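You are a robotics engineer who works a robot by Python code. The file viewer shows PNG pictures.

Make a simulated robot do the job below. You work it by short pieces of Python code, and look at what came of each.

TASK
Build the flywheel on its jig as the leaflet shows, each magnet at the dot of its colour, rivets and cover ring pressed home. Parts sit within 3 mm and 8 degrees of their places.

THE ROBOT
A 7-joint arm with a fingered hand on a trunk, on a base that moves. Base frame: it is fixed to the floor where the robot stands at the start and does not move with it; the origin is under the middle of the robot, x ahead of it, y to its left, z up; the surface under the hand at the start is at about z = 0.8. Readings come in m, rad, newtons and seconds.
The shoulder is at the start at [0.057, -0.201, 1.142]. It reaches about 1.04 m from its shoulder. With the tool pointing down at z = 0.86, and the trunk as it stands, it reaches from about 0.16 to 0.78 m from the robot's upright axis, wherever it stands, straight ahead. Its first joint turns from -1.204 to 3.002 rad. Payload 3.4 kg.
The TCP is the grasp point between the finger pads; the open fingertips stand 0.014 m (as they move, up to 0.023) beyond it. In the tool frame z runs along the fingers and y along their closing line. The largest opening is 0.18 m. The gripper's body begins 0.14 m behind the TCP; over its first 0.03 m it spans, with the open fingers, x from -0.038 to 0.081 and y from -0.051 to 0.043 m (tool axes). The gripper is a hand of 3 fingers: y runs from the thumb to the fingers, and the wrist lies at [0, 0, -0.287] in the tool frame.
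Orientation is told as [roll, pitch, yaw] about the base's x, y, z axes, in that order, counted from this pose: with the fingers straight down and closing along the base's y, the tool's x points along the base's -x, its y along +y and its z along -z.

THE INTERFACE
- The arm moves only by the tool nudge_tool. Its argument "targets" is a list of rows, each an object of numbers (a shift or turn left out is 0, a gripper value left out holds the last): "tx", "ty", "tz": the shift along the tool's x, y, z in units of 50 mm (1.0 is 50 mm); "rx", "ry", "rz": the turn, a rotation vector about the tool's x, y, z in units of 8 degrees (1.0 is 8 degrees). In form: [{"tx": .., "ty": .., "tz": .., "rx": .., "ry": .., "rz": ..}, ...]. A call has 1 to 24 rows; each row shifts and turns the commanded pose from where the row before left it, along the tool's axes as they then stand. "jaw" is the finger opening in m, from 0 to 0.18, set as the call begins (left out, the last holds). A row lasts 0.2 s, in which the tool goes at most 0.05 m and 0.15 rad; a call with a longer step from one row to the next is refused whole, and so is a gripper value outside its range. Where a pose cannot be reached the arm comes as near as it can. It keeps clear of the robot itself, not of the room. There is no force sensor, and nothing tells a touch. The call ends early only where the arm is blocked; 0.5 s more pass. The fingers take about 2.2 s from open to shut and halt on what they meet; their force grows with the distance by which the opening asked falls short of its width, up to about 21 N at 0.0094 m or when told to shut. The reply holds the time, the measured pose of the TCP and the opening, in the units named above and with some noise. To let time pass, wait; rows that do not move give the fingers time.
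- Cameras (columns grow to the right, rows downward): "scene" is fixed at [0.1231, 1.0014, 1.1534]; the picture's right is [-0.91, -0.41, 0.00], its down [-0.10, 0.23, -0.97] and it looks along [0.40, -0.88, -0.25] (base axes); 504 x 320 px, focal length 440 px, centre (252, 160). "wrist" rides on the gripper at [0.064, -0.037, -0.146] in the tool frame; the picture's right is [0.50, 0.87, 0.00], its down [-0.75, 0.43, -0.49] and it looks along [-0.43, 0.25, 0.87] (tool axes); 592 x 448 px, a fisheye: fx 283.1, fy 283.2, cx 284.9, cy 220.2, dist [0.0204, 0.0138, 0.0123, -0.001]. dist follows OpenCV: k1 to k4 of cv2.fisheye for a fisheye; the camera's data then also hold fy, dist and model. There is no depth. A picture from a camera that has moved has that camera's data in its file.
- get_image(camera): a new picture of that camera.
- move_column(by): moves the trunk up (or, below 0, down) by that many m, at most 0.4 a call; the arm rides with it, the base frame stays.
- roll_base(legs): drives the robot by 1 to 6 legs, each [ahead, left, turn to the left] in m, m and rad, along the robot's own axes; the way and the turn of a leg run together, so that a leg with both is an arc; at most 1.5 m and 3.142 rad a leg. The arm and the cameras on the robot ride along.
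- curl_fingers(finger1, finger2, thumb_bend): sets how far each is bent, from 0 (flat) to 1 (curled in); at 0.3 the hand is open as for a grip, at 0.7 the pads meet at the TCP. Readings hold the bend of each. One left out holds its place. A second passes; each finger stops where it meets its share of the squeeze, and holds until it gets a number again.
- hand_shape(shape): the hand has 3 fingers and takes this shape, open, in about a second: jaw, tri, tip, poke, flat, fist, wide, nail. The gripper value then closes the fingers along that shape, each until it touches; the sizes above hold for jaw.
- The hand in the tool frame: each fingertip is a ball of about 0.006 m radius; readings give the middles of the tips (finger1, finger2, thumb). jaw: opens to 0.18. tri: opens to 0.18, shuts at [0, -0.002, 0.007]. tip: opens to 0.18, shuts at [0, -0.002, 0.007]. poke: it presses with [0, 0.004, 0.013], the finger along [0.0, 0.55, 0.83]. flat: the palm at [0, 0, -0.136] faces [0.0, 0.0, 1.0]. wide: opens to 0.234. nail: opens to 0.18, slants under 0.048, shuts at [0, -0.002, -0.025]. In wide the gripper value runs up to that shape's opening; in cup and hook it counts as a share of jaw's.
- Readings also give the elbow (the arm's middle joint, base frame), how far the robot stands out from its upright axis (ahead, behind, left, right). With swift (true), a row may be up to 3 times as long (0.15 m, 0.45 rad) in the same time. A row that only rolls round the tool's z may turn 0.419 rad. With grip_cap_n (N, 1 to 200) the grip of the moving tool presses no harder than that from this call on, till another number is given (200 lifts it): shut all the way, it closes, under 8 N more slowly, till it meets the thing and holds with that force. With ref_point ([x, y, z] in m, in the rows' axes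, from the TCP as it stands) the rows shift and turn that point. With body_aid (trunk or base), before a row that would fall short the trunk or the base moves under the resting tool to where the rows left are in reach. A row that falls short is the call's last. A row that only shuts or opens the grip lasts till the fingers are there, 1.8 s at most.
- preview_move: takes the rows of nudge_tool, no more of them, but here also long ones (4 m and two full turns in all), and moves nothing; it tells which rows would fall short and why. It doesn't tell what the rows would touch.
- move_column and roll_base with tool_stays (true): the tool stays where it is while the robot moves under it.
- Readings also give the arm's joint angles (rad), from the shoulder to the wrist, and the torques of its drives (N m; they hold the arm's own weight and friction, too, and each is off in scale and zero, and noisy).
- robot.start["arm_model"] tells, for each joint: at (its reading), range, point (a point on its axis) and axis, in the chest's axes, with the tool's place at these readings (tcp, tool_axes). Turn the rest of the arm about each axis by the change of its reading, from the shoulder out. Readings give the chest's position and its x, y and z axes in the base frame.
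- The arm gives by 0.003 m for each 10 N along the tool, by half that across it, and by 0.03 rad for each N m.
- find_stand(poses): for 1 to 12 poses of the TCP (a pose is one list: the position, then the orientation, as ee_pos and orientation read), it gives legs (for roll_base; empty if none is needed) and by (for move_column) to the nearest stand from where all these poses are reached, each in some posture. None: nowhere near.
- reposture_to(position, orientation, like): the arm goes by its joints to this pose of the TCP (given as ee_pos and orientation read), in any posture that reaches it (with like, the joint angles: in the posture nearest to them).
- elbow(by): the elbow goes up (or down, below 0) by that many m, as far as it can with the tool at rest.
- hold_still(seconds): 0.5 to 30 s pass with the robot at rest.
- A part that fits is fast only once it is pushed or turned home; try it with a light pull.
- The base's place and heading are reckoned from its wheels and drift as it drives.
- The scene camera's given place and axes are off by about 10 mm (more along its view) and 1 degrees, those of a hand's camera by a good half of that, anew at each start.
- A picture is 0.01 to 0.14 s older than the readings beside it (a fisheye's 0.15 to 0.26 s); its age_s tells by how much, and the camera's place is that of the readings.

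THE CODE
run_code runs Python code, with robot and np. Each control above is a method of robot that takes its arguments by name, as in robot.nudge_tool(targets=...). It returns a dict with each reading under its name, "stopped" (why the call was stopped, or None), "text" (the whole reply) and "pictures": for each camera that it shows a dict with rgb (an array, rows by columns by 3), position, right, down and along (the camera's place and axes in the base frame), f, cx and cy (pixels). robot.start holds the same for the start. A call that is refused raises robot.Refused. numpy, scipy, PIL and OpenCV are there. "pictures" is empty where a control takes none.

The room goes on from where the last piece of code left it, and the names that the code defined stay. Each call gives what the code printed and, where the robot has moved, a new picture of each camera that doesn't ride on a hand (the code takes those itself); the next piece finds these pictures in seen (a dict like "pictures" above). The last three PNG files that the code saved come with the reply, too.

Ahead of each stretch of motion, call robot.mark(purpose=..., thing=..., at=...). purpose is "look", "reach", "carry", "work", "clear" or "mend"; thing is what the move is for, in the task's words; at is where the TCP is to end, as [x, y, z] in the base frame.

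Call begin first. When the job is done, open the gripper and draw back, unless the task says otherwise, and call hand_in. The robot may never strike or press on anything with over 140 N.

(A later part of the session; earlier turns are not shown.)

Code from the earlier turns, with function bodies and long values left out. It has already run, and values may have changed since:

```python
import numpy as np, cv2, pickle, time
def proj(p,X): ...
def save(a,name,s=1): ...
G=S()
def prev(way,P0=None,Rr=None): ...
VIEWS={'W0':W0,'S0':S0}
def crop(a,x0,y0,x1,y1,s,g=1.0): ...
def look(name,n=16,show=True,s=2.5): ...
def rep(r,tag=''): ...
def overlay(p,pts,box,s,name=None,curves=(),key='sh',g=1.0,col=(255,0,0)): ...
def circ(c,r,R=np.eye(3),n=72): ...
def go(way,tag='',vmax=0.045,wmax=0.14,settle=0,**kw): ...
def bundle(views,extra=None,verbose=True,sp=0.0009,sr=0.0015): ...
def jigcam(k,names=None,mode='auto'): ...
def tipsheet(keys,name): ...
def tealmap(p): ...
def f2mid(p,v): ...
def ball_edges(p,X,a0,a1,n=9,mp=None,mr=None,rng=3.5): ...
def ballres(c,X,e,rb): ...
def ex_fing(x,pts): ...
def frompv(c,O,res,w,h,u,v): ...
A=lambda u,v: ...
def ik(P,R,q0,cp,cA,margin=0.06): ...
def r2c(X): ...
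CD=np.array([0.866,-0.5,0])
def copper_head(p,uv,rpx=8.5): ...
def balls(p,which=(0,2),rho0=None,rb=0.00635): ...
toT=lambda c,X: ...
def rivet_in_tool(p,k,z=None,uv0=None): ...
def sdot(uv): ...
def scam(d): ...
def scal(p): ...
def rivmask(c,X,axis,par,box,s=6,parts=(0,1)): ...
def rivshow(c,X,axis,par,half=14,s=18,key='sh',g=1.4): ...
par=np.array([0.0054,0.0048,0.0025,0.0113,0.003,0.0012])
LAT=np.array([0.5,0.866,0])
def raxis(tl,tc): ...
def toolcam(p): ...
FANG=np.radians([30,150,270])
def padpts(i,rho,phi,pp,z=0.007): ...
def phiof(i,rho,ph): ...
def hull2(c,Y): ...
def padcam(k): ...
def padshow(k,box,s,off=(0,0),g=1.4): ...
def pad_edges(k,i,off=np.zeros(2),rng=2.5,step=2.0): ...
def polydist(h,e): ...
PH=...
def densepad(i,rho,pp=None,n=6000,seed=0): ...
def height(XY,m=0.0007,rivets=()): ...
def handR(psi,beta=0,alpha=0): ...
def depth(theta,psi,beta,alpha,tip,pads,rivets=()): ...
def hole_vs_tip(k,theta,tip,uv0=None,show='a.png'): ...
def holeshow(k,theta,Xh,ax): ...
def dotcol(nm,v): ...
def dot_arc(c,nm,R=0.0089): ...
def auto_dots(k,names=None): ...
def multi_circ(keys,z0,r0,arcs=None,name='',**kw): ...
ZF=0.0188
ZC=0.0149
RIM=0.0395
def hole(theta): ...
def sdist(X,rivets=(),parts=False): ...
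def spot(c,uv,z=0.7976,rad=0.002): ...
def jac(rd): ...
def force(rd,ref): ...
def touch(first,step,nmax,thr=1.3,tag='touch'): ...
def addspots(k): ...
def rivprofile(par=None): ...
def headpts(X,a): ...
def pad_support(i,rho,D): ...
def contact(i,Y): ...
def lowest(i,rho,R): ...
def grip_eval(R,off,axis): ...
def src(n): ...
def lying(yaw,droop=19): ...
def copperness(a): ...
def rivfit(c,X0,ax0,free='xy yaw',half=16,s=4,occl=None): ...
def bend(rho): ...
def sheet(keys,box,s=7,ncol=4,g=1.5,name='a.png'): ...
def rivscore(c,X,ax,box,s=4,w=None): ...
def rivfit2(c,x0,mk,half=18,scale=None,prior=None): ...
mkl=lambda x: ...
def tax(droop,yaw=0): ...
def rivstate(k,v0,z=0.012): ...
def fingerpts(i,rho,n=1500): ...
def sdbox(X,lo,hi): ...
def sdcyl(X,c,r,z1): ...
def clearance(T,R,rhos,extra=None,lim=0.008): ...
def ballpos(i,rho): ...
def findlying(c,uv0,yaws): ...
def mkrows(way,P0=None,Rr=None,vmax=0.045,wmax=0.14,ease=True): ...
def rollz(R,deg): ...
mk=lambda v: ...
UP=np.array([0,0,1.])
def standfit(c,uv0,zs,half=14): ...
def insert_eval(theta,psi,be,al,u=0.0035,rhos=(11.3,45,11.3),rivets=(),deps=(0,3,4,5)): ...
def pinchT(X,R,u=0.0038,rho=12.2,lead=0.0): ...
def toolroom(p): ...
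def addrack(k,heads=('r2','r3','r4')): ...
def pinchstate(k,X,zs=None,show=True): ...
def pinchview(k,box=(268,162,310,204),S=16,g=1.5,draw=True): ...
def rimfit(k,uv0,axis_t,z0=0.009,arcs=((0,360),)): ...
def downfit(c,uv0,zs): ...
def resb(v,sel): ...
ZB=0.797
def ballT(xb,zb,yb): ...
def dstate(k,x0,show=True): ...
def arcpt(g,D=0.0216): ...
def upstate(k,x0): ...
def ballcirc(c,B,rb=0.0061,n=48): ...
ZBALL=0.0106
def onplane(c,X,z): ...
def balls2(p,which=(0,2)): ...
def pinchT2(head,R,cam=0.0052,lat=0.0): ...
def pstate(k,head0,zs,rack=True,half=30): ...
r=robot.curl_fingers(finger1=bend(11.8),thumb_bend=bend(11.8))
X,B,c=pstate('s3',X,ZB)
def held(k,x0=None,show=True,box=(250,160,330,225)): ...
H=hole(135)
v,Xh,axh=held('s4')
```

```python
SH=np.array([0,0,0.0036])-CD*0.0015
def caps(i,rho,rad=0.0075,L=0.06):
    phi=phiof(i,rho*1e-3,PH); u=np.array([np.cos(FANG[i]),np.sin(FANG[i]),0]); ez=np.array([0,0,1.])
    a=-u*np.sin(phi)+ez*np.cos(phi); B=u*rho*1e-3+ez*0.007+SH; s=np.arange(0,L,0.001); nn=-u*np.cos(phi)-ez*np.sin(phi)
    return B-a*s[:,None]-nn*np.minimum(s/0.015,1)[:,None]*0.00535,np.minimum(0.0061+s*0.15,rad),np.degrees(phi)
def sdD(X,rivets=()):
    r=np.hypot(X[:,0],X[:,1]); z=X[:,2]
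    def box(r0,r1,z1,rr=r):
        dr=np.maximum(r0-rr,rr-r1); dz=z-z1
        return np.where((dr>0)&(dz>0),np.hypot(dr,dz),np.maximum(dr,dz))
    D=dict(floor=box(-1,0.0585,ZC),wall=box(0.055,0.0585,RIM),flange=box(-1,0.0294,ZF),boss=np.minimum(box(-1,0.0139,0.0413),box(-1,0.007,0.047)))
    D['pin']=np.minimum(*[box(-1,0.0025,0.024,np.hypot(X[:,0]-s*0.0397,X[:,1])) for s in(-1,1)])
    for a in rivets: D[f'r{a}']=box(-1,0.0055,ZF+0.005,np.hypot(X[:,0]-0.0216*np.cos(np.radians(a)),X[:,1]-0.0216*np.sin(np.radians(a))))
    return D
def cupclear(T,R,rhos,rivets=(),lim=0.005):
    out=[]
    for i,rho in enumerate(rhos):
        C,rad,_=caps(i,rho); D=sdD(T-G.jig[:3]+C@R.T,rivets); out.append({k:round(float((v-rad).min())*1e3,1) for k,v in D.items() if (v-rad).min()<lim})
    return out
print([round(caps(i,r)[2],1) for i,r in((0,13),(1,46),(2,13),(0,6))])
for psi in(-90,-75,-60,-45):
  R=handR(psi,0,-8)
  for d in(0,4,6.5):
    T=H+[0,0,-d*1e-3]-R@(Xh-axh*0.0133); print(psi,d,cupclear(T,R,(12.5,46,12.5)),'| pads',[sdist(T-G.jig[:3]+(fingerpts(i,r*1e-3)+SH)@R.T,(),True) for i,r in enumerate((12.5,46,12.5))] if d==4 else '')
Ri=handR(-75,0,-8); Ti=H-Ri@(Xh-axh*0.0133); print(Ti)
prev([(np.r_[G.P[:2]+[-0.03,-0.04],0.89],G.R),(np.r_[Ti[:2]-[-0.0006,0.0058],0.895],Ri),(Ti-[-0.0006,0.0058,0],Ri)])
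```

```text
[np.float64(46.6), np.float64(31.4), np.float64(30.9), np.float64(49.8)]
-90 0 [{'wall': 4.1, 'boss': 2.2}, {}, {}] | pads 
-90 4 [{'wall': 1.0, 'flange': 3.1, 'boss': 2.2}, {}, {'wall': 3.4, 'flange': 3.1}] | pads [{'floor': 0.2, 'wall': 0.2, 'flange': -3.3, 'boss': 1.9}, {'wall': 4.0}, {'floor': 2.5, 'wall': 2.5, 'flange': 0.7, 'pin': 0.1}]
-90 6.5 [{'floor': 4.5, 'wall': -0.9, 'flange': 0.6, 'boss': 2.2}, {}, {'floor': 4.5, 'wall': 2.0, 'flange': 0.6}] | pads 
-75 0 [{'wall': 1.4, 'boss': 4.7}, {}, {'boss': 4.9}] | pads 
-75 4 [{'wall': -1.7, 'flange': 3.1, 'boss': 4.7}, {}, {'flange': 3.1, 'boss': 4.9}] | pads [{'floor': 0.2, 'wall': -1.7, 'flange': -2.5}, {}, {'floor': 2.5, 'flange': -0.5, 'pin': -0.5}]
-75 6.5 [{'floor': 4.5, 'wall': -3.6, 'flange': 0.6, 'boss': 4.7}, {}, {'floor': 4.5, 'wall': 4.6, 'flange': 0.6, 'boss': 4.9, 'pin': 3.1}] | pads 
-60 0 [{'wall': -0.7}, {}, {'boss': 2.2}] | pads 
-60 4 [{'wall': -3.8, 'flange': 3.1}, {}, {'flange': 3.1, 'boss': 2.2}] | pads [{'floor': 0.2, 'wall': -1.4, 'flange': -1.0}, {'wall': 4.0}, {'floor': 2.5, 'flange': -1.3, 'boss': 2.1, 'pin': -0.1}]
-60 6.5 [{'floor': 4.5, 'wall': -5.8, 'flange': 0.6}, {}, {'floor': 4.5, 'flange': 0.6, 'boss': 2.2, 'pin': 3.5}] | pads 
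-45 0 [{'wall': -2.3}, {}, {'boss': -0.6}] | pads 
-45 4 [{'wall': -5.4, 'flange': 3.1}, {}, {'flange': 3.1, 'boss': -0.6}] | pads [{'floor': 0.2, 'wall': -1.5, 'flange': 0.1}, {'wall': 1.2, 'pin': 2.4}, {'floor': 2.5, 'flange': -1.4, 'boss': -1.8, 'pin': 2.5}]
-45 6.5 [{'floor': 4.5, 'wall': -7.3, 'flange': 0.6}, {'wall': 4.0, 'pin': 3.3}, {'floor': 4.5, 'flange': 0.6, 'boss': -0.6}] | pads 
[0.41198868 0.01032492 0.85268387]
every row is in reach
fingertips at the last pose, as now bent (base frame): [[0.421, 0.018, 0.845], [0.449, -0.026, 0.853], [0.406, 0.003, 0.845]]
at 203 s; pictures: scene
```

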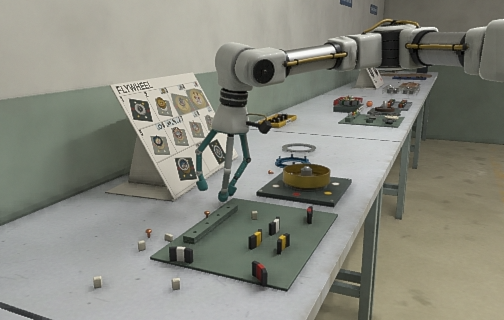

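```python
for be,al in((0,-8),(2,-7),(3,-6),(0,0),(0,3)):
  for psi in(-100,-95,-90,-85,-80):
    R=handR(psi,be,al); d=5
    T=H+[0,0,0.0133-d*1e-3]-R@Xh; print(be,al,psi,cupclear(T,R,(12.5,46,12.5),(),0.004))
```

```text
0 -8 -100 [{'wall': 2.2, 'flange': 2.1, 'boss': 0.8}, {}, {'wall': 1.0, 'flange': 2.1}]
0 -8 -95 [{'wall': 1.2, 'flange': 2.1, 'boss': 1.7}, {}, {'wall': 1.6, 'flange': 2.1}]
0 -8 -90 [{'wall': 0.2, 'flange': 2.1, 'boss': 2.5}, {}, {'wall': 2.4, 'flange': 2.1}]
0 -8 -85 [{'wall': -0.8, 'flange': 2.1, 'boss': 3.4}, {}, {'wall': 3.2, 'flange': 2.1}]
0 -8 -80 [{'wall': -1.7, 'flange': 2.1}, {}, {'flange': 2.1}]
2 -7 -100 [{'wall': 3.9, 'flange': 2.4, 'boss': 0.8}, {}, {'wall': 0.4, 'flange': 1.7}]
2 -7 -95 [{'wall': 2.8, 'flange': 2.4, 'boss': 1.7}, {}, {'wall': 1.0, 'flange': 1.7}]
2 -7 -90 [{'wall': 1.8, 'flange': 2.4, 'boss': 2.6}, {}, {'wall': 1.8, 'flange': 1.7}]
2 -7 -85 [{'wall': 0.8, 'flange': 2.4, 'boss': 3.4}, {}, {'wall': 2.6, 'flange': 1.7}]
2 -7 -80 [{'wall': -0.1, 'flange': 2.4}, {}, {'wall': 3.5, 'flange': 1.7, 'pin': 3.9}]
3 -6 -100 [{'flange': 2.6, 'boss': 0.8}, {}, {'wall': 0.2, 'flange': 1.5}]
3 -6 -95 [{'wall': 3.8, 'flange': 2.6, 'boss': 1.7}, {}, {'wall': 0.9, 'flange': 1.5}]
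3 -6 -90 [{'wall': 2.7, 'flange': 2.6, 'boss': 2.6}, {}, {'wall': 1.6, 'flange': 1.5}]
3 -6 -85 [{'wall': 1.7, 'flange': 2.6, 'boss': 3.4}, {}, {'wall': 2.4, 'flange': 1.5}]
3 -6 -80 [{'wall': 0.8, 'flange': 2.6}, {}, {'wall': 3.3, 'flange': 1.5, 'pin': 3.6}]
0 0 -100 [{'flange': 2.2, 'boss': 0.8}, {'wall': -0.1, 'flange': 2.9}, {'wall': 3.2, 'flange': 2.2}]
0 0 -95 [{'flange': 2.2, 'boss': 1.7}, {'wall': 0.8, 'flange': 2.5}, {'wall': 3.9, 'flange': 2.2}]
0 0 -90 [{'wall': 3.4, 'flange': 2.2, 'boss': 2.5}, {'wall': 1.5, 'flange': 2.3}, {'flange': 2.2}]
0 0 -85 [{'wall': 2.3, 'flange': 2.2, 'boss': 3.4}, {'wall': 2.0, 'flange': 2.2}, {'flange': 2.2}]
0 0 -80 [{'wall': 1.3, 'flange': 2.2}, {'wall': 2.4, 'flange': 2.2}, {'flange': 2.2}]
0 3 -100 [{'flange': 2.2, 'boss': 0.8}, {'floor': 3.4, 'wall': -2.7, 'flange': 0.5}, {'wall': 3.9, 'flange': 2.2}]
0 3 -95 [{'flange': 2.2, 'boss': 1.7}, {'floor': 3.4, 'wall': -1.9, 'flange': -0.0}, {'flange': 2.2}]
0 3 -90 [{'flange': 2.2, 'boss': 2.5}, {'floor': 3.4, 'wall': -1.2, 'flange': -0.3}, {'flange': 2.2}]
0 3 -85 [{'wall': 3.4, 'flange': 2.2, 'boss': 3.4}, {'floor': 3.4, 'wall': -0.7, 'flange': -0.5}, {'flange': 2.2}]
0 3 -80 [{'wall': 2.3, 'flange': 2.2}, {'floor': 3.4, 'wall': -0.4, 'flange': -0.5}, {'flange': 2.2}]
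at 203 s; pictures: none, as the robot has not moved
```

```python
OFF=np.array([-0.0005,0.0058,0.0])
Ri=handR(-90,2,-7); Ti=H-Ri@(Xh-axh*0.0133)-OFF
go([(np.r_[G.P[:2]+[-0.012,-0.015],0.868],handR(-36,0,-8),0.025),(np.r_[G.P[:2]+[-0.06,-0.06],0.897],handR(-56,1,-8),0.035),(np.r_[Ti[:2]+[0,0.004],0.897],Ri,0.035),(Ti+[0,0,0.028],Ri,0.02),(Ti+[0,0,0.012],Ri,0.01)],'over hole',settle=3)
p=look('s5'); c=jigcam('s5'); v,Xh,axh=held('s5',v,show=False); d=holeshow('s5',135,Xh,axh)
```

```text
over hole t=206.4 pos=[0.4141 0.0055 0.8656] err_mm=[2.7 2.2 1. ] rpy=[  5.2  -5.  -90.3] rerr=[ 0.01  0.03 -0.07] w=0.0059 stop=None
   q [1.792, 1.375, -1.672, 2.229, 1.452, -1.566, 0.853] tips [[0.0108, 0.0068, 0.0075], [-0.04, 0.0227, 0.0069], [-0.0003, -0.0103, 0.0084]] bend [0.67, 0.52, 0.68]
s5 cam-tool [0.4145 0.005  0.8661] minus cmd [3.16 1.63 1.48] [0.03 0.06 0.06]
s5 ['L5', 'L6', 'L10', 'L14', 'Rl', 'Yn', 'Wn'] d [-0.4  0.8 -1.1] [ 0.02  0.06 -0.11] res 0.1 tool-cmd [0.4 5.3 0.4]
s5 head cam,lat [3.38 0.27] tip leans to cam,lat (deg) [8.1 2.6] fit 18.0
hole-tip mm [ -0.68  -0.3  -12.2 ] head px [0.2  0.67]
at 206 s; pictures: scene, s5.png, a.png, b.png
```

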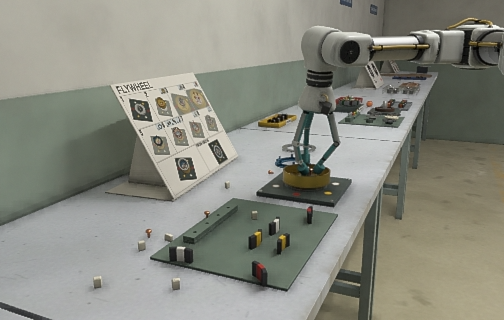

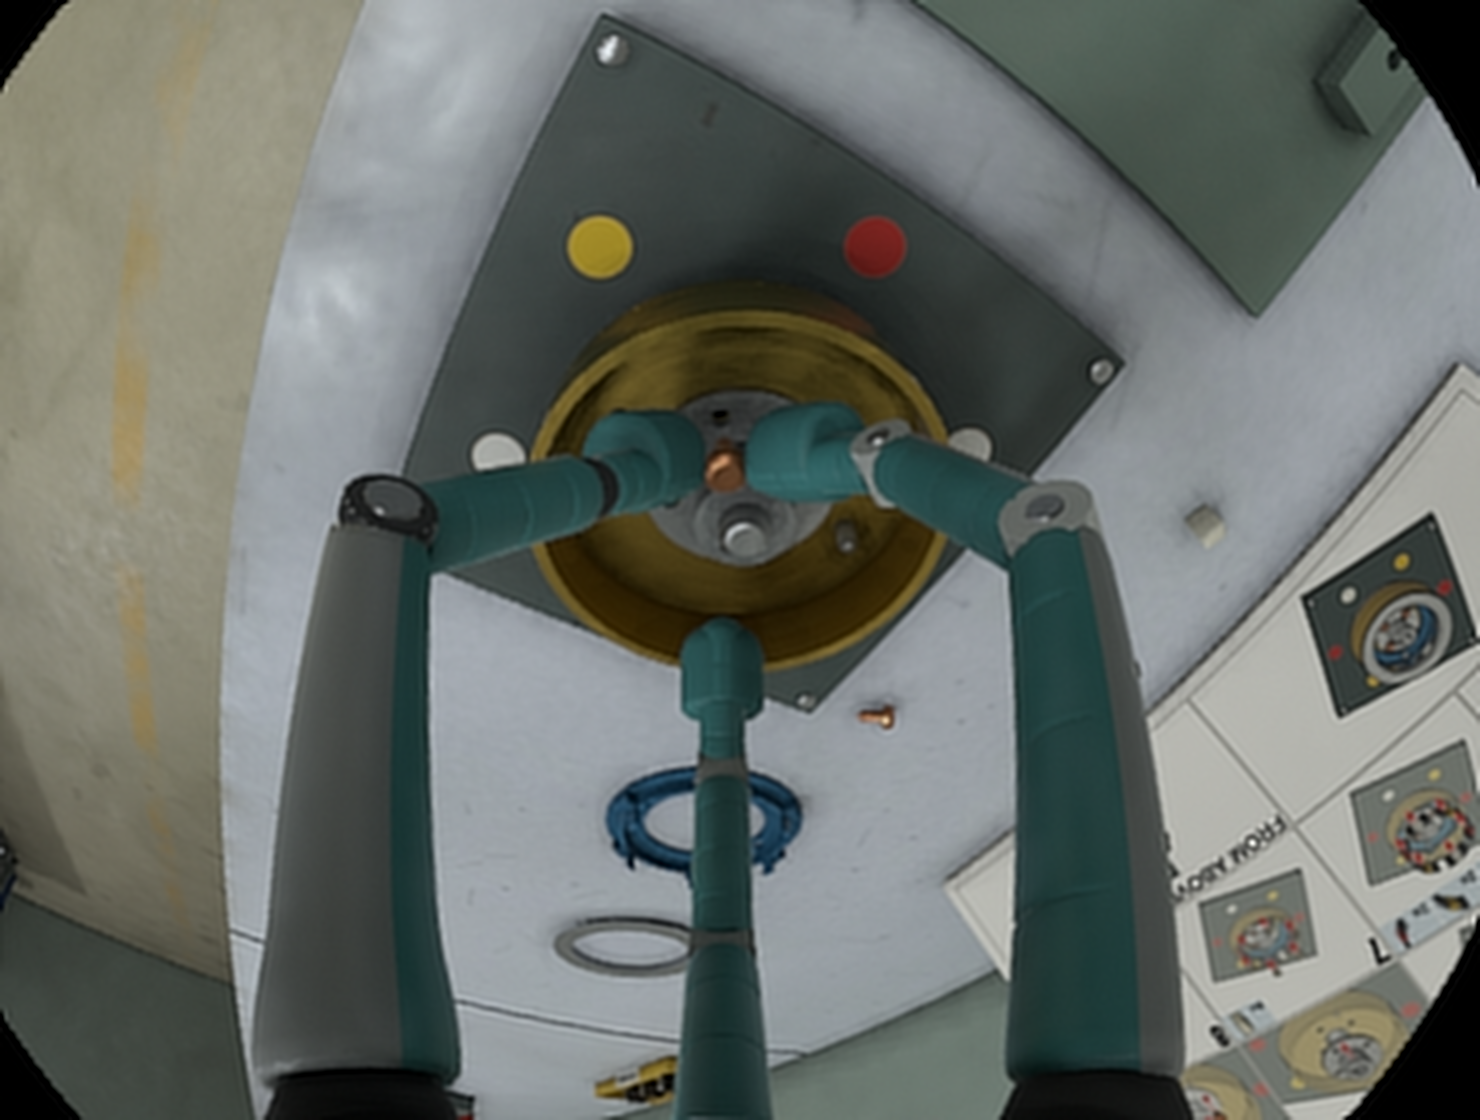

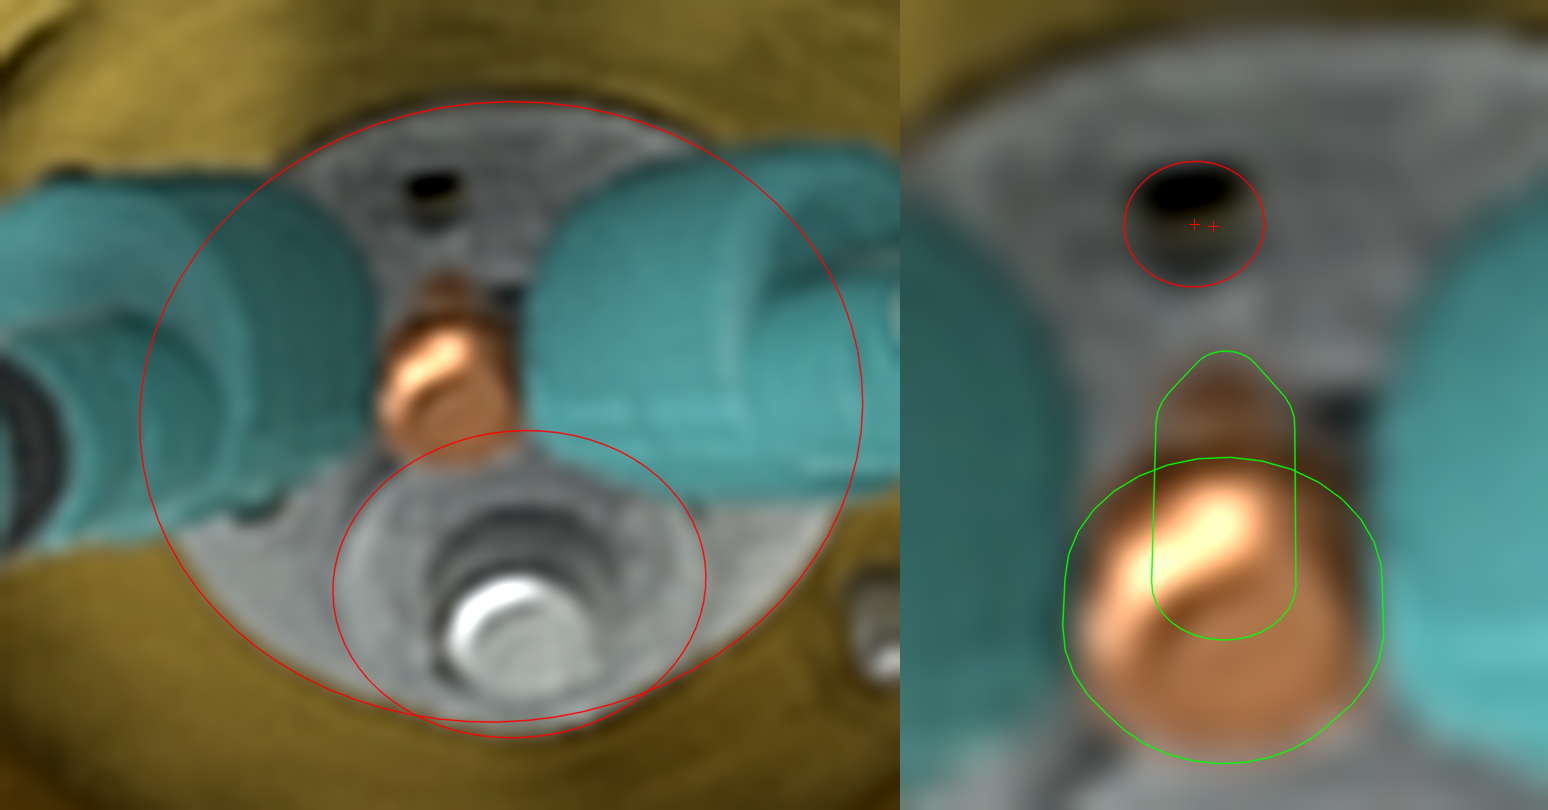

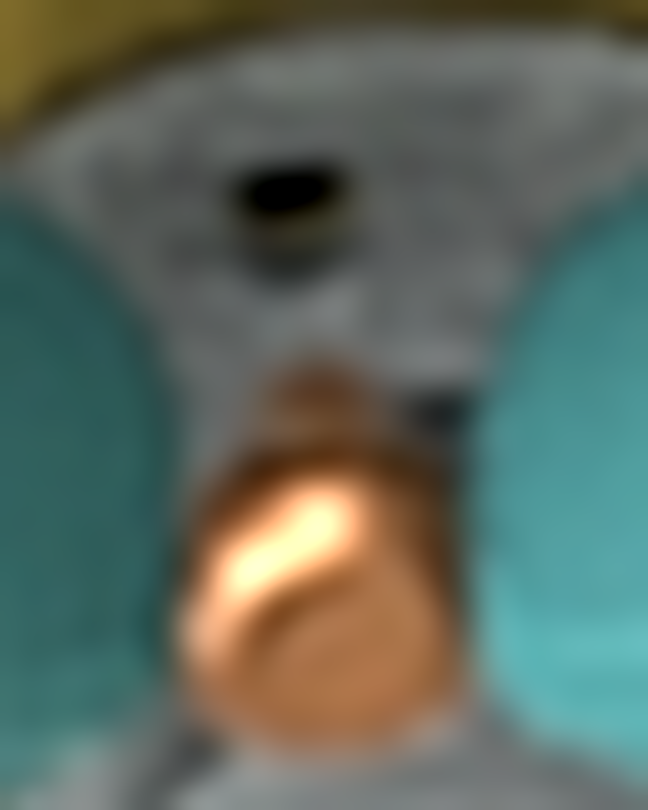

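```python
box=(268,166,312,206)
def copim(k,box,s):
    a=VIEWS[k]['fl']; cop=(a[...,0]-a[...,2])/(a[...,0]+a[...,2]+8); return crop(np.repeat((np.clip((cop+0.1)/0.5,0,1)*255)[...,None],3,2),*box,s)
ims=[np.ascontiguousarray(x) for x in[crop(VIEWS['s4']['sh'],*box,16,1.8),crop(VIEWS['s5']['sh'],*box,16,1.8),copim('s4',box,16),copim('s5',box,16)]]
for im in ims:
    for y in range(0,640,80): cv2.line(im,(0,y),(704,y),(0,255,0),1)
    cv2.line(im,(352,0),(352,640),(0,255,0),1)
save(np.vstack([np.hstack(ims[:2]),np.hstack(ims[2:])]),'a.png')
```

```text
at 206 s; pictures: a.png
```

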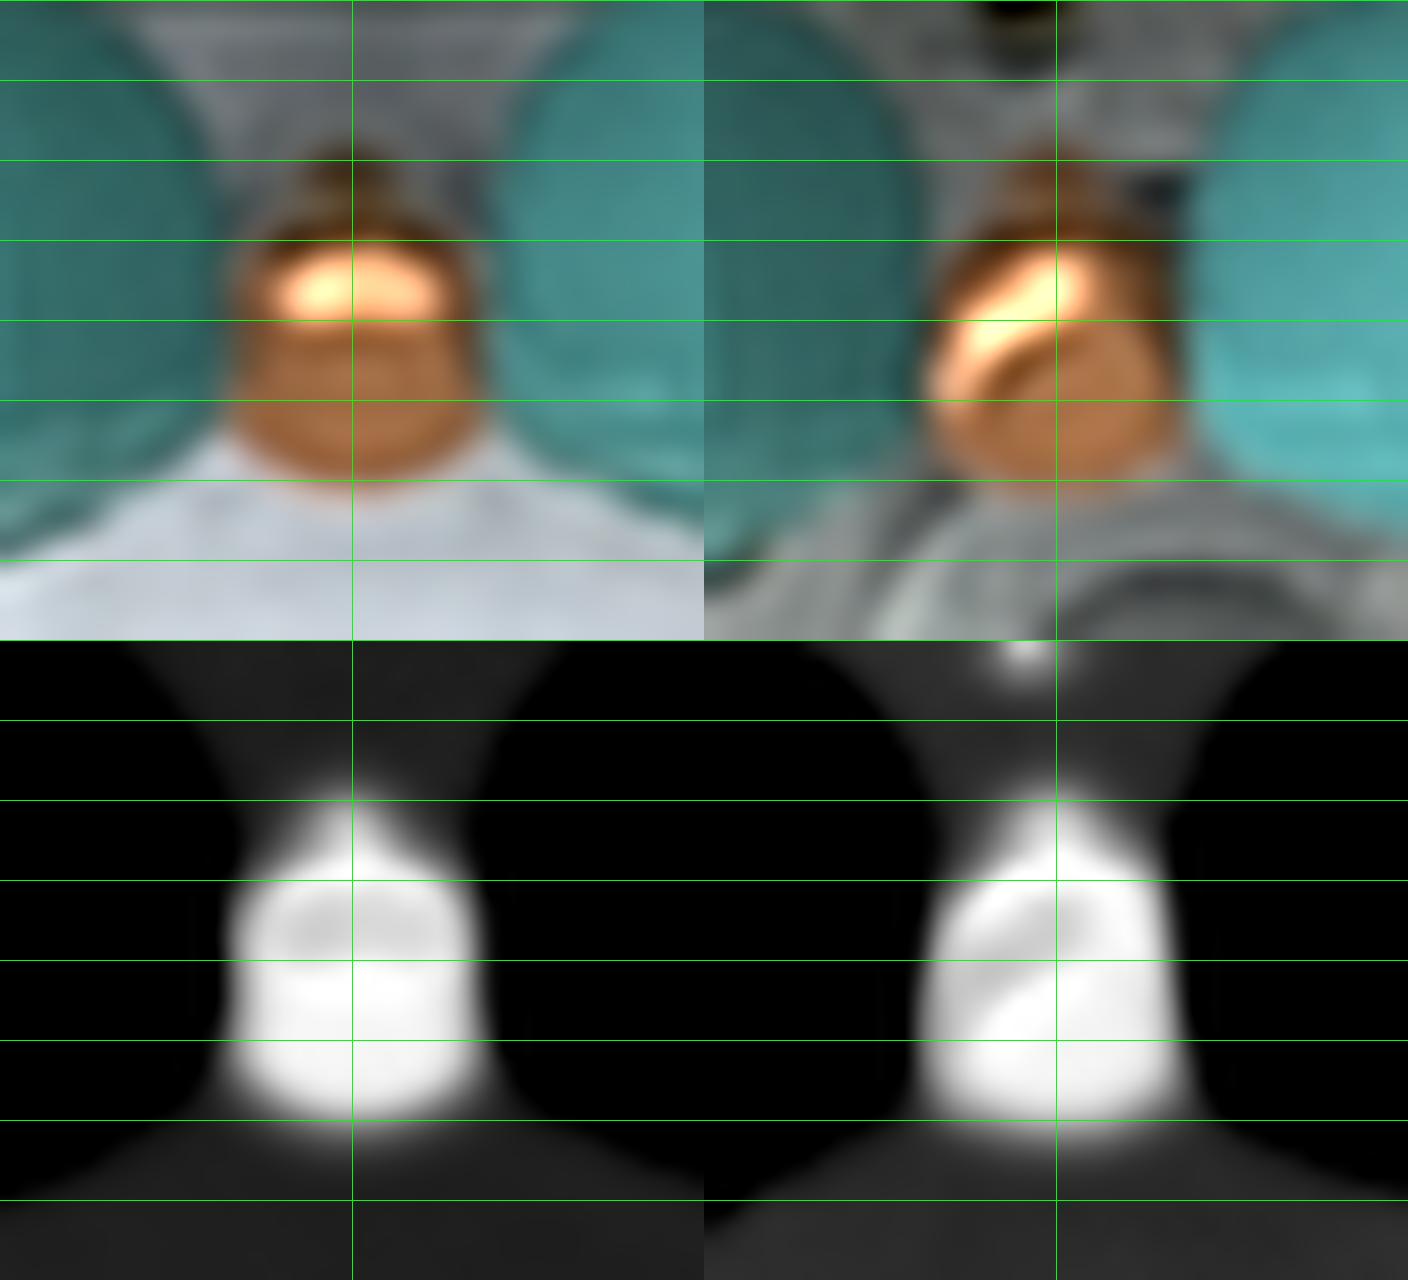

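```python
v4,Xh4,ax4=held('s4',show=False); v5,Xh5,ax5=held('s5',v4,show=False)
Xh=0.7*Xh4+0.3*Xh5; axh=0.7*ax4+0.3*ax5; axh/=np.linalg.norm(axh)
P_,R_=G.cams['s5']['tool']; d=H-(P_+R_@(Xh-axh*0.0137)); print(np.round(d*1e3,2))
go([(G.P+d*[1,1,0.5],None),(G.P+d+[0,0,0.0022],None)],'near hole',settle=3); ref=G.last
p=look('s6',show=False); c=jigcam('s6'); d=holeshow('s6',135,Xh,axh)
```

```text
s4 head cam,lat [3.84 0.53] tip leans to cam,lat (deg) [ 1.8 -1.7] fit 2.8
s5 head cam,lat [3.38 0.27] tip leans to cam,lat (deg) [8.1 2.6] fit 18.0
[ -0.79   0.25 -12.06]
near hole t=207.5 pos=[0.4139 0.0058 0.8565] err_mm=[3.3 2.2 1.8] rpy=[  5.2  -5.  -90.3] rerr=[ 0.01  0.03 -0.07] w=0.0059 stop=None
   q [1.772, 1.379, -1.681, 2.234, 1.433, -1.546, 0.859] tips [[0.0108, 0.0068, 0.0075], [-0.04, 0.0227, 0.0069], [-0.0003, -0.0103, 0.0084]] bend [0.67, 0.52, 0.68]
s6 cam-tool [0.4138 0.0058 0.8546] minus cmd [ 3.25  2.21 -0.1 ] [0.02 0.13 0.12]
s6 ['L5', 'L6', 'L10', 'L14', 'Rl', 'Yn'] d [-1.4  0.6 -0.1] [ 0.03  0.01 -0.15] res 0.14 tool-cmd [-0.5  5.7 -0.2]
hole-tip mm [ 0.92 -0.41 -1.54] head px [-0.06  1.2 ]
at 208 s; pictures: scene, a.png, b.png
```

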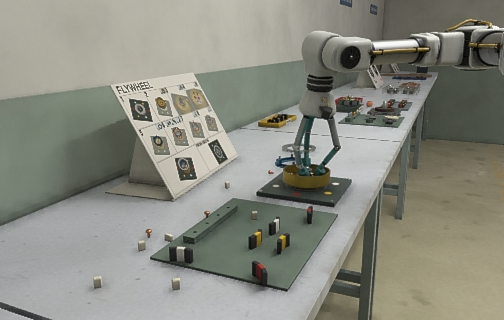

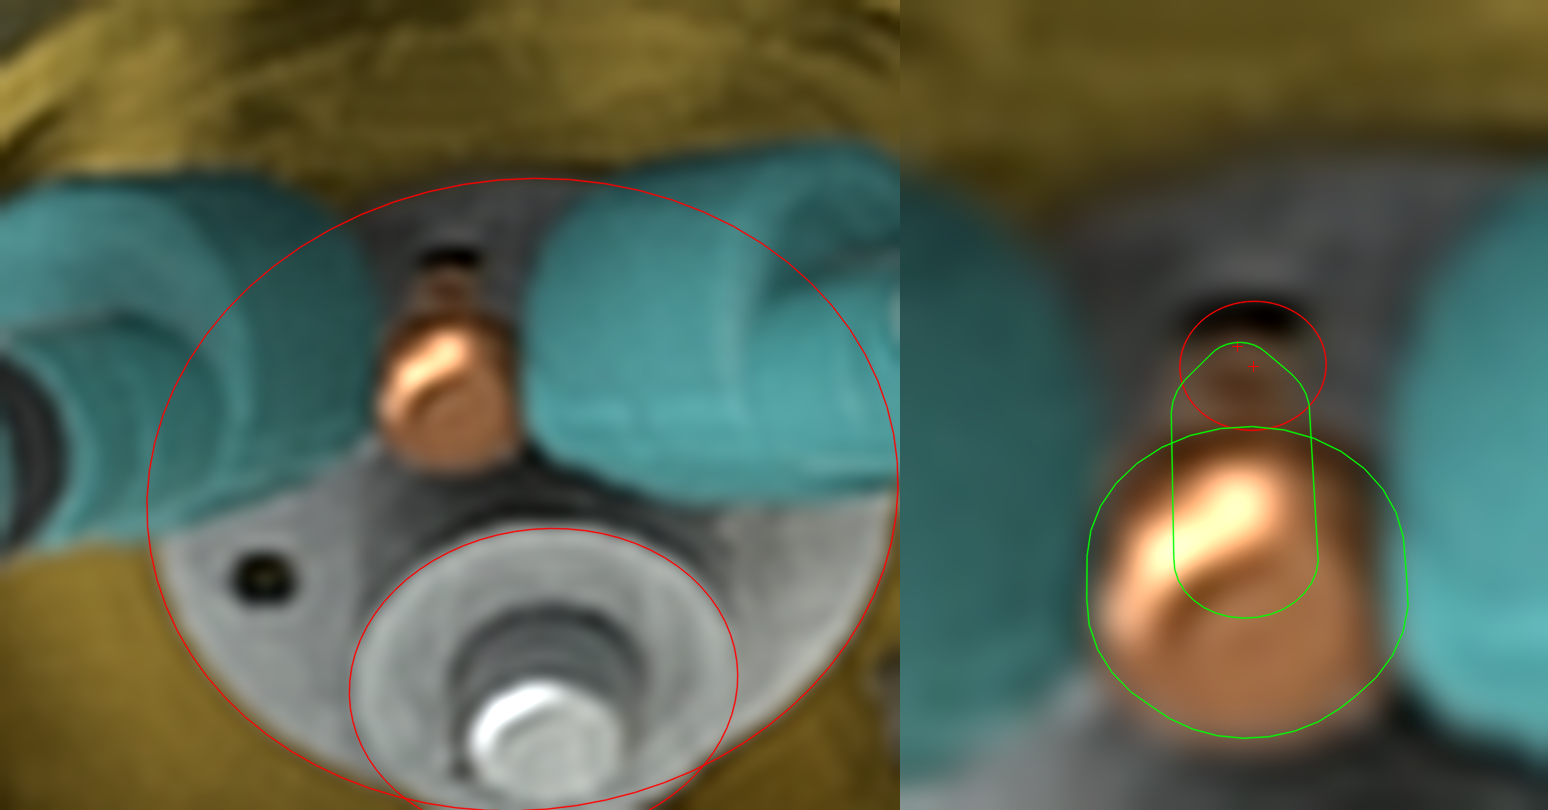

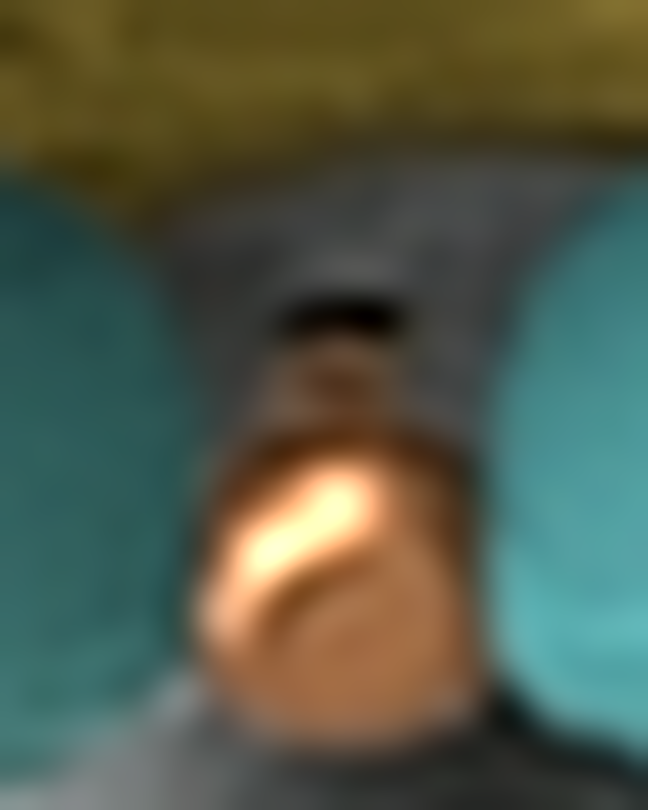

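```python
go([(G.P+[0.0005,-0.0003,-0.001],None),(G.P+[0.0005,-0.0003,-0.0045],None,0.002)],'enter',settle=3); print(force(G.last,ref))
p=look('s7',show=False); c=jigcam('s7'); d=holeshow('s7',135,Xh,axh)
sheet(['s6','s7'],(260,158,320,215),11,2,1.8,'b.png')
```

```text
enter t=208.9 pos=[0.4147 0.0068 0.8513] err_mm=[3.6 3.5 1.1] rpy=[  5.2  -5.  -90.3] rerr=[ 0.01  0.03 -0.07] w=0.0059 stop=None
   q [1.763, 1.379, -1.684, 2.232, 1.422, -1.538, 0.859] tips [[0.0108, 0.0068, 0.0075], [-0.04, 0.0227, 0.0069], [-0.0003, -0.0103, 0.0084]] bend [0.67, 0.52, 0.68]
[-0.2 -0.3  0.2]
s7 cam-tool [0.4142 0.0056 0.85  ] minus cmd [ 3.16  2.34 -0.24] [0.1  0.05 0.05]
s7 ['L5', 'L6', 'L10', 'L14', 'Rl', 'Yn'] d [-1.5  0.   0.3] [-0.01  0.01 -0.05] res 0.25 tool-cmd [-0.6  5.3  0.1]
hole-tip mm [0.51 0.28 2.61] head px [-0.17  1.15]
at 209 s; pictures: scene, a.png, b.png
```

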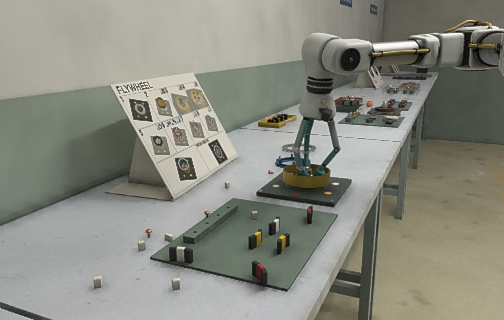

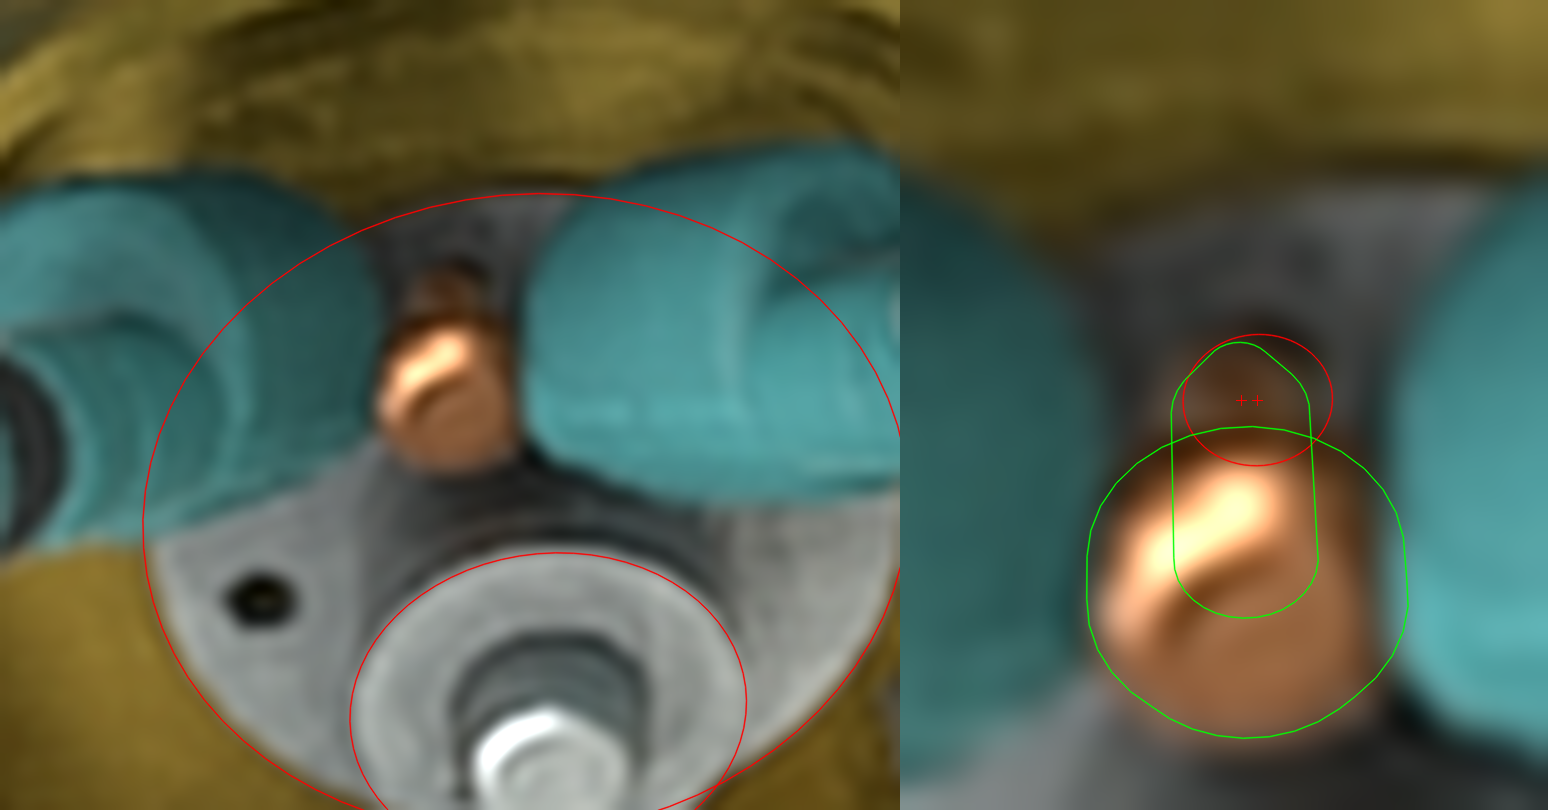

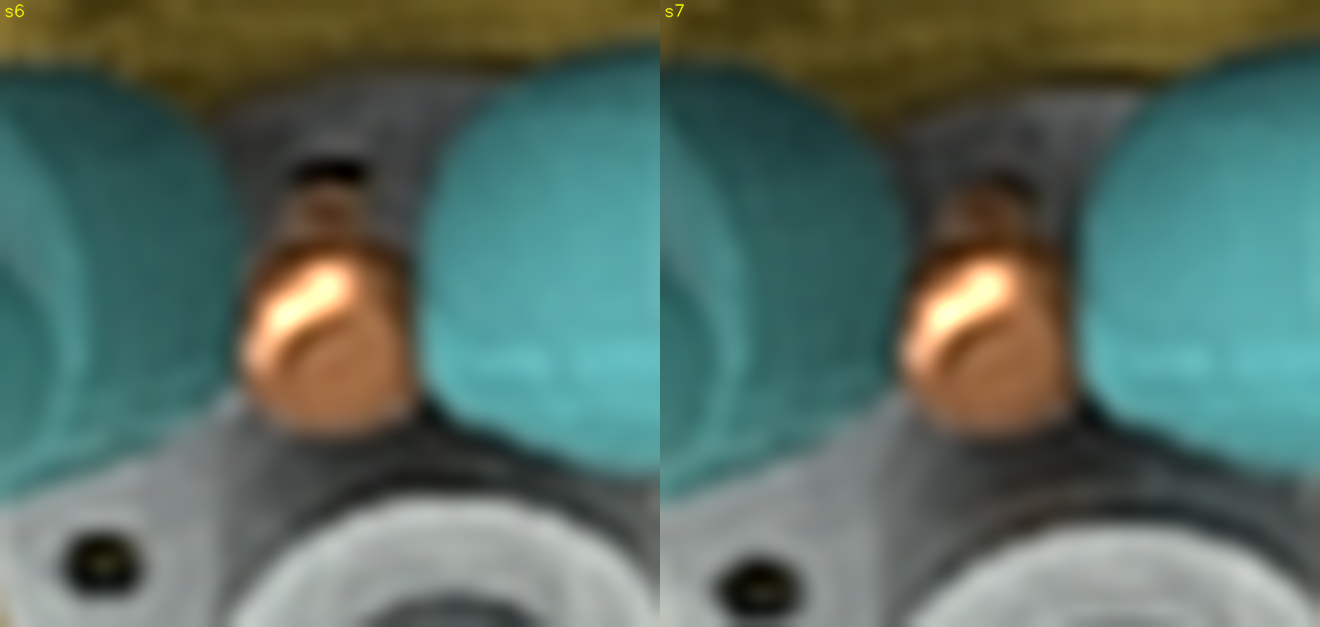

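```python
go([(G.P+[0.0003,0.0003,-0.003],None,0.0015)],'deeper',settle=3); print(force(G.last,ref))
p=look('s8',show=False); c=jigcam('s8'); d=holeshow('s8',135,Xh,axh)
sheet(['s7','s8'],(260,158,320,215),11,2,1.8,'b.png')
```

```text
deeper t=210.1 pos=[0.415  0.0054 0.8486] err_mm=[3.6 1.8 1.4] rpy=[  5.2  -5.  -90.3] rerr=[ 0.01  0.03 -0.07] w=0.0059 stop=None
   q [1.758, 1.375, -1.688, 2.229, 1.417, -1.531, 0.859] tips [[0.0108, 0.0068, 0.0075], [-0.04, 0.0227, 0.0069], [-0.0003, -0.0103, 0.0084]] bend [0.67, 0.52, 0.68]
[ 0.2 -0.2 -0.4]
s8 cam-tool [0.415  0.0061 0.8461] minus cmd [ 3.63  2.48 -1.13] [0.05 0.12 0.02]
s8 ['L5', 'L6', 'L10', 'Rl', 'Yn'] d [-1.1  0.2  1. ] [ 0.01 -0.01 -0.03] res 0.11 tool-cmd [ 0.3  5.6 -0.1]
hole-tip mm [-0.67 -0.3   5.85] head px [-0.3   1.16]
at 210 s; pictures: scene, a.png, b.png
```

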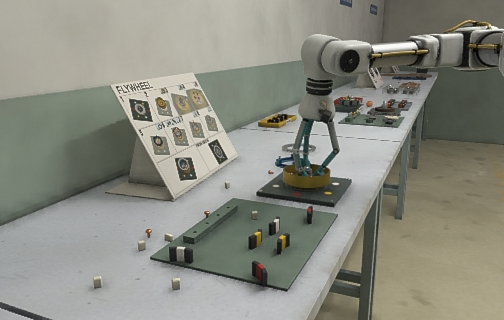

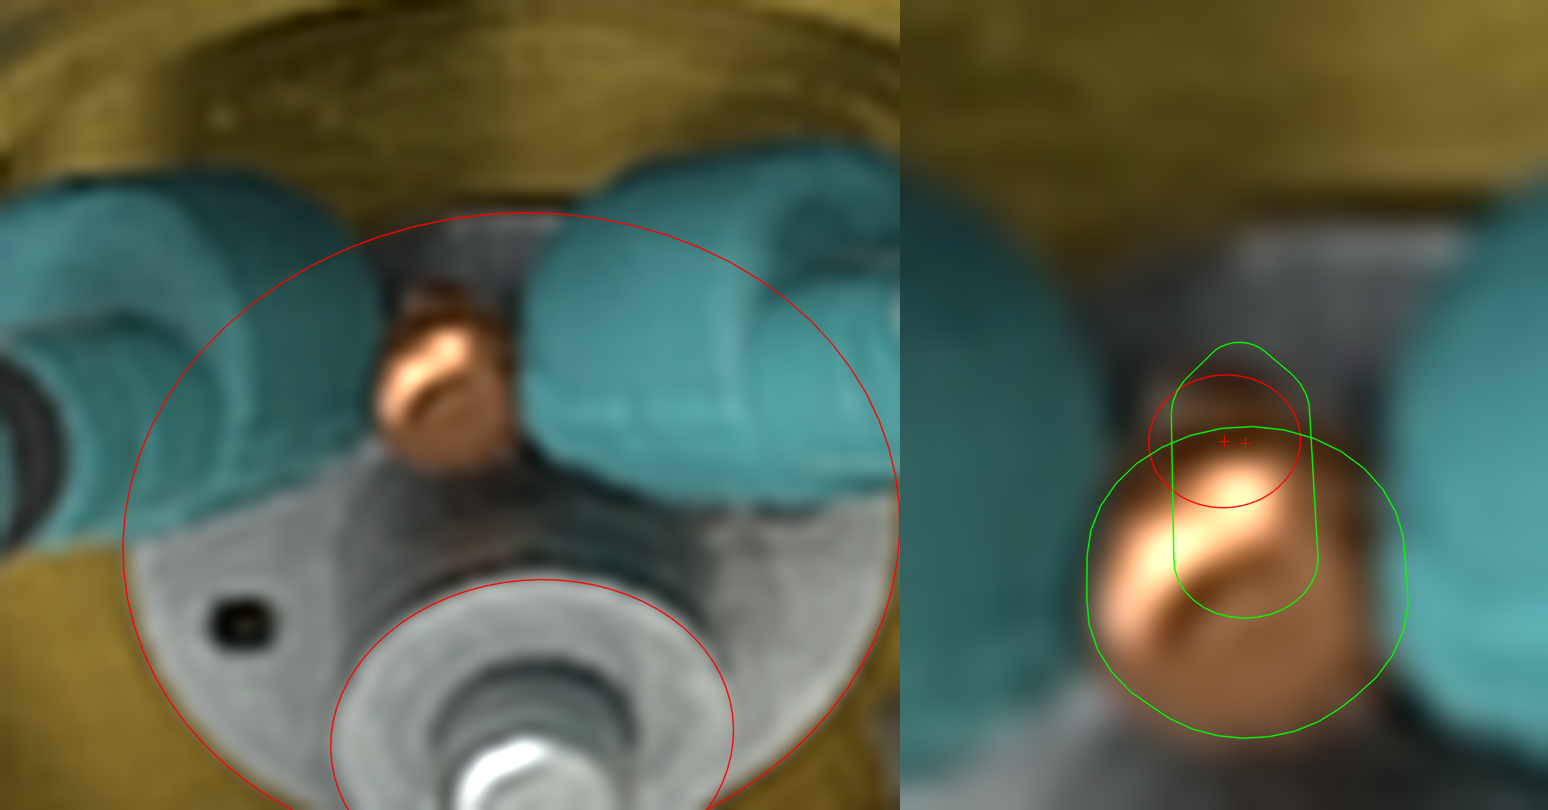

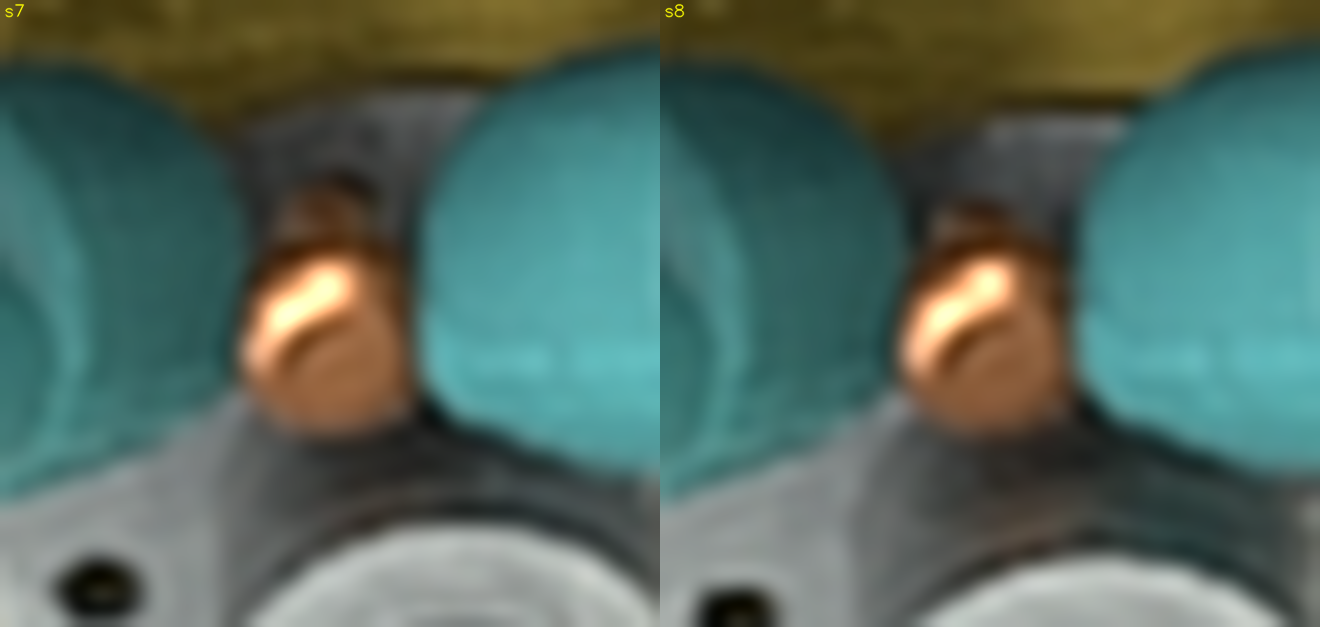

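```python
r=robot.curl_fingers(finger1=bend(15),thumb_bend=bend(15)); rep(r,'let go'); print(force(G.last,ref))
p=look('s9',show=False); c=jigcam('s9')
def seated(k,theta,show=True,d0=0.008):
    """depth of the rivet in the hole, taken as upright"""
    c=G.cams[k]; H=hole(theta); cd=(c['position']-H)*[1,1,0]; cd/=np.linalg.norm(cd); la=np.cross(UP,cd)
    mk=lambda v:(H+la*v[1]+[0,0,0.0133-v[0]],UP)
    def f(v):
        X,ax=mk(v); uv=np.round(proj(c,H+[0,0,0.005])).astype(int); box=(uv[0]-15,uv[1]-15,uv[0]+15,uv[1]+15)
        a=c['fl'][box[1]:box[3],box[0]:box[2]]; cop=(a[...,0]-a[...,2])/(a[...,0]+a[...,2]+8); tl=(a[...,1]-a[...,0])/(a[...,1]+a[...,0]+8)
        t=np.clip((cop+0.04)/0.3,0,1)*((a[...,0]-a[...,1])/(a[...,0]+a[...,1]+8)>0.04); w=1-cv2.dilate((tl>0.1).astype(np.uint8),np.ones((3,3),np.uint8))
        m,_=rivmask(c,X,ax,par,box,4,parts=(0,)); m=cv2.resize(cv2.GaussianBlur(m.astype(np.float32)/255,(0,0),3.2),(30,30),interpolation=cv2.INTER_AREA)
        return np.sum(((m-t)*w)**2)
    from scipy.optimize import minimize
    s=minimize(lambda y:f(np.array([d0,0])+y*1e-3),np.zeros(2),method='Powell',options=dict(xtol=0.02,ftol=1e-4)); v=np.array([d0,0])+s.x*1e-3
    print('depth',round(v[0]*1e3,1),'sideways',round(v[1]*1e3,1),'fit',round(s.fun,1))
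    if show:
        uv=np.round(proj(c,H+[0,0,0.004])).astype(int); box=(uv[0]-22,uv[1]-22,uv[0]+22,uv[1]+22)
        im=overlay(c,[H],box,15,curves=[circ(H,0.0055),circ(G.jig[:3]+[0,0,ZF],0.0296)],g=1.9)
        for q in rivmask(c,*mk(v),par,box,15,parts=(0,))[1]: cv2.polylines(im,[np.round(q*16).astype(np.int32)],True,(0,255,0),1,cv2.LINE_AA,4)
        save(np.hstack([im,crop(c['sh'],*box,15,1.9)]),'a.png')
    return v
seated('s9',135); sheet(['s8','s9'],(260,158,320,215),11,2,1.8,'b.png')
```

```text
let go t=211.1 pos=[0.4151 0.0054 0.8487] err_mm=[3.7 1.8 1.5] rpy=[  5.2  -5.  -90.3] rerr=[ 0.01  0.03 -0.07] w=0.0114 stop=None
   q [1.758, 1.375, -1.688, 2.229, 1.417, -1.531, 0.859] tips [[0.014, 0.0076, 0.0076], [-0.04, 0.0227, 0.0069], [-0.0003, -0.015, 0.0078]] bend [0.66, 0.52, 0.67]
[ 0.3  0.1 -0.5]
s9 cam-tool [0.4151 0.0061 0.8461] minus cmd [ 3.76  2.5  -1.13] [0.06 0.11 0.01]
s9 ['L5', 'L6', 'L10', 'Rl', 'Yn'] d [-1.1  0.2  1.1] [ 0.01 -0.   -0.03] res 0.12 tool-cmd [ 0.3  5.6 -0.1]
depth 12.1 sideways 0.1 fit 20.7
at 211 s; pictures: scene, a.png, b.png
```

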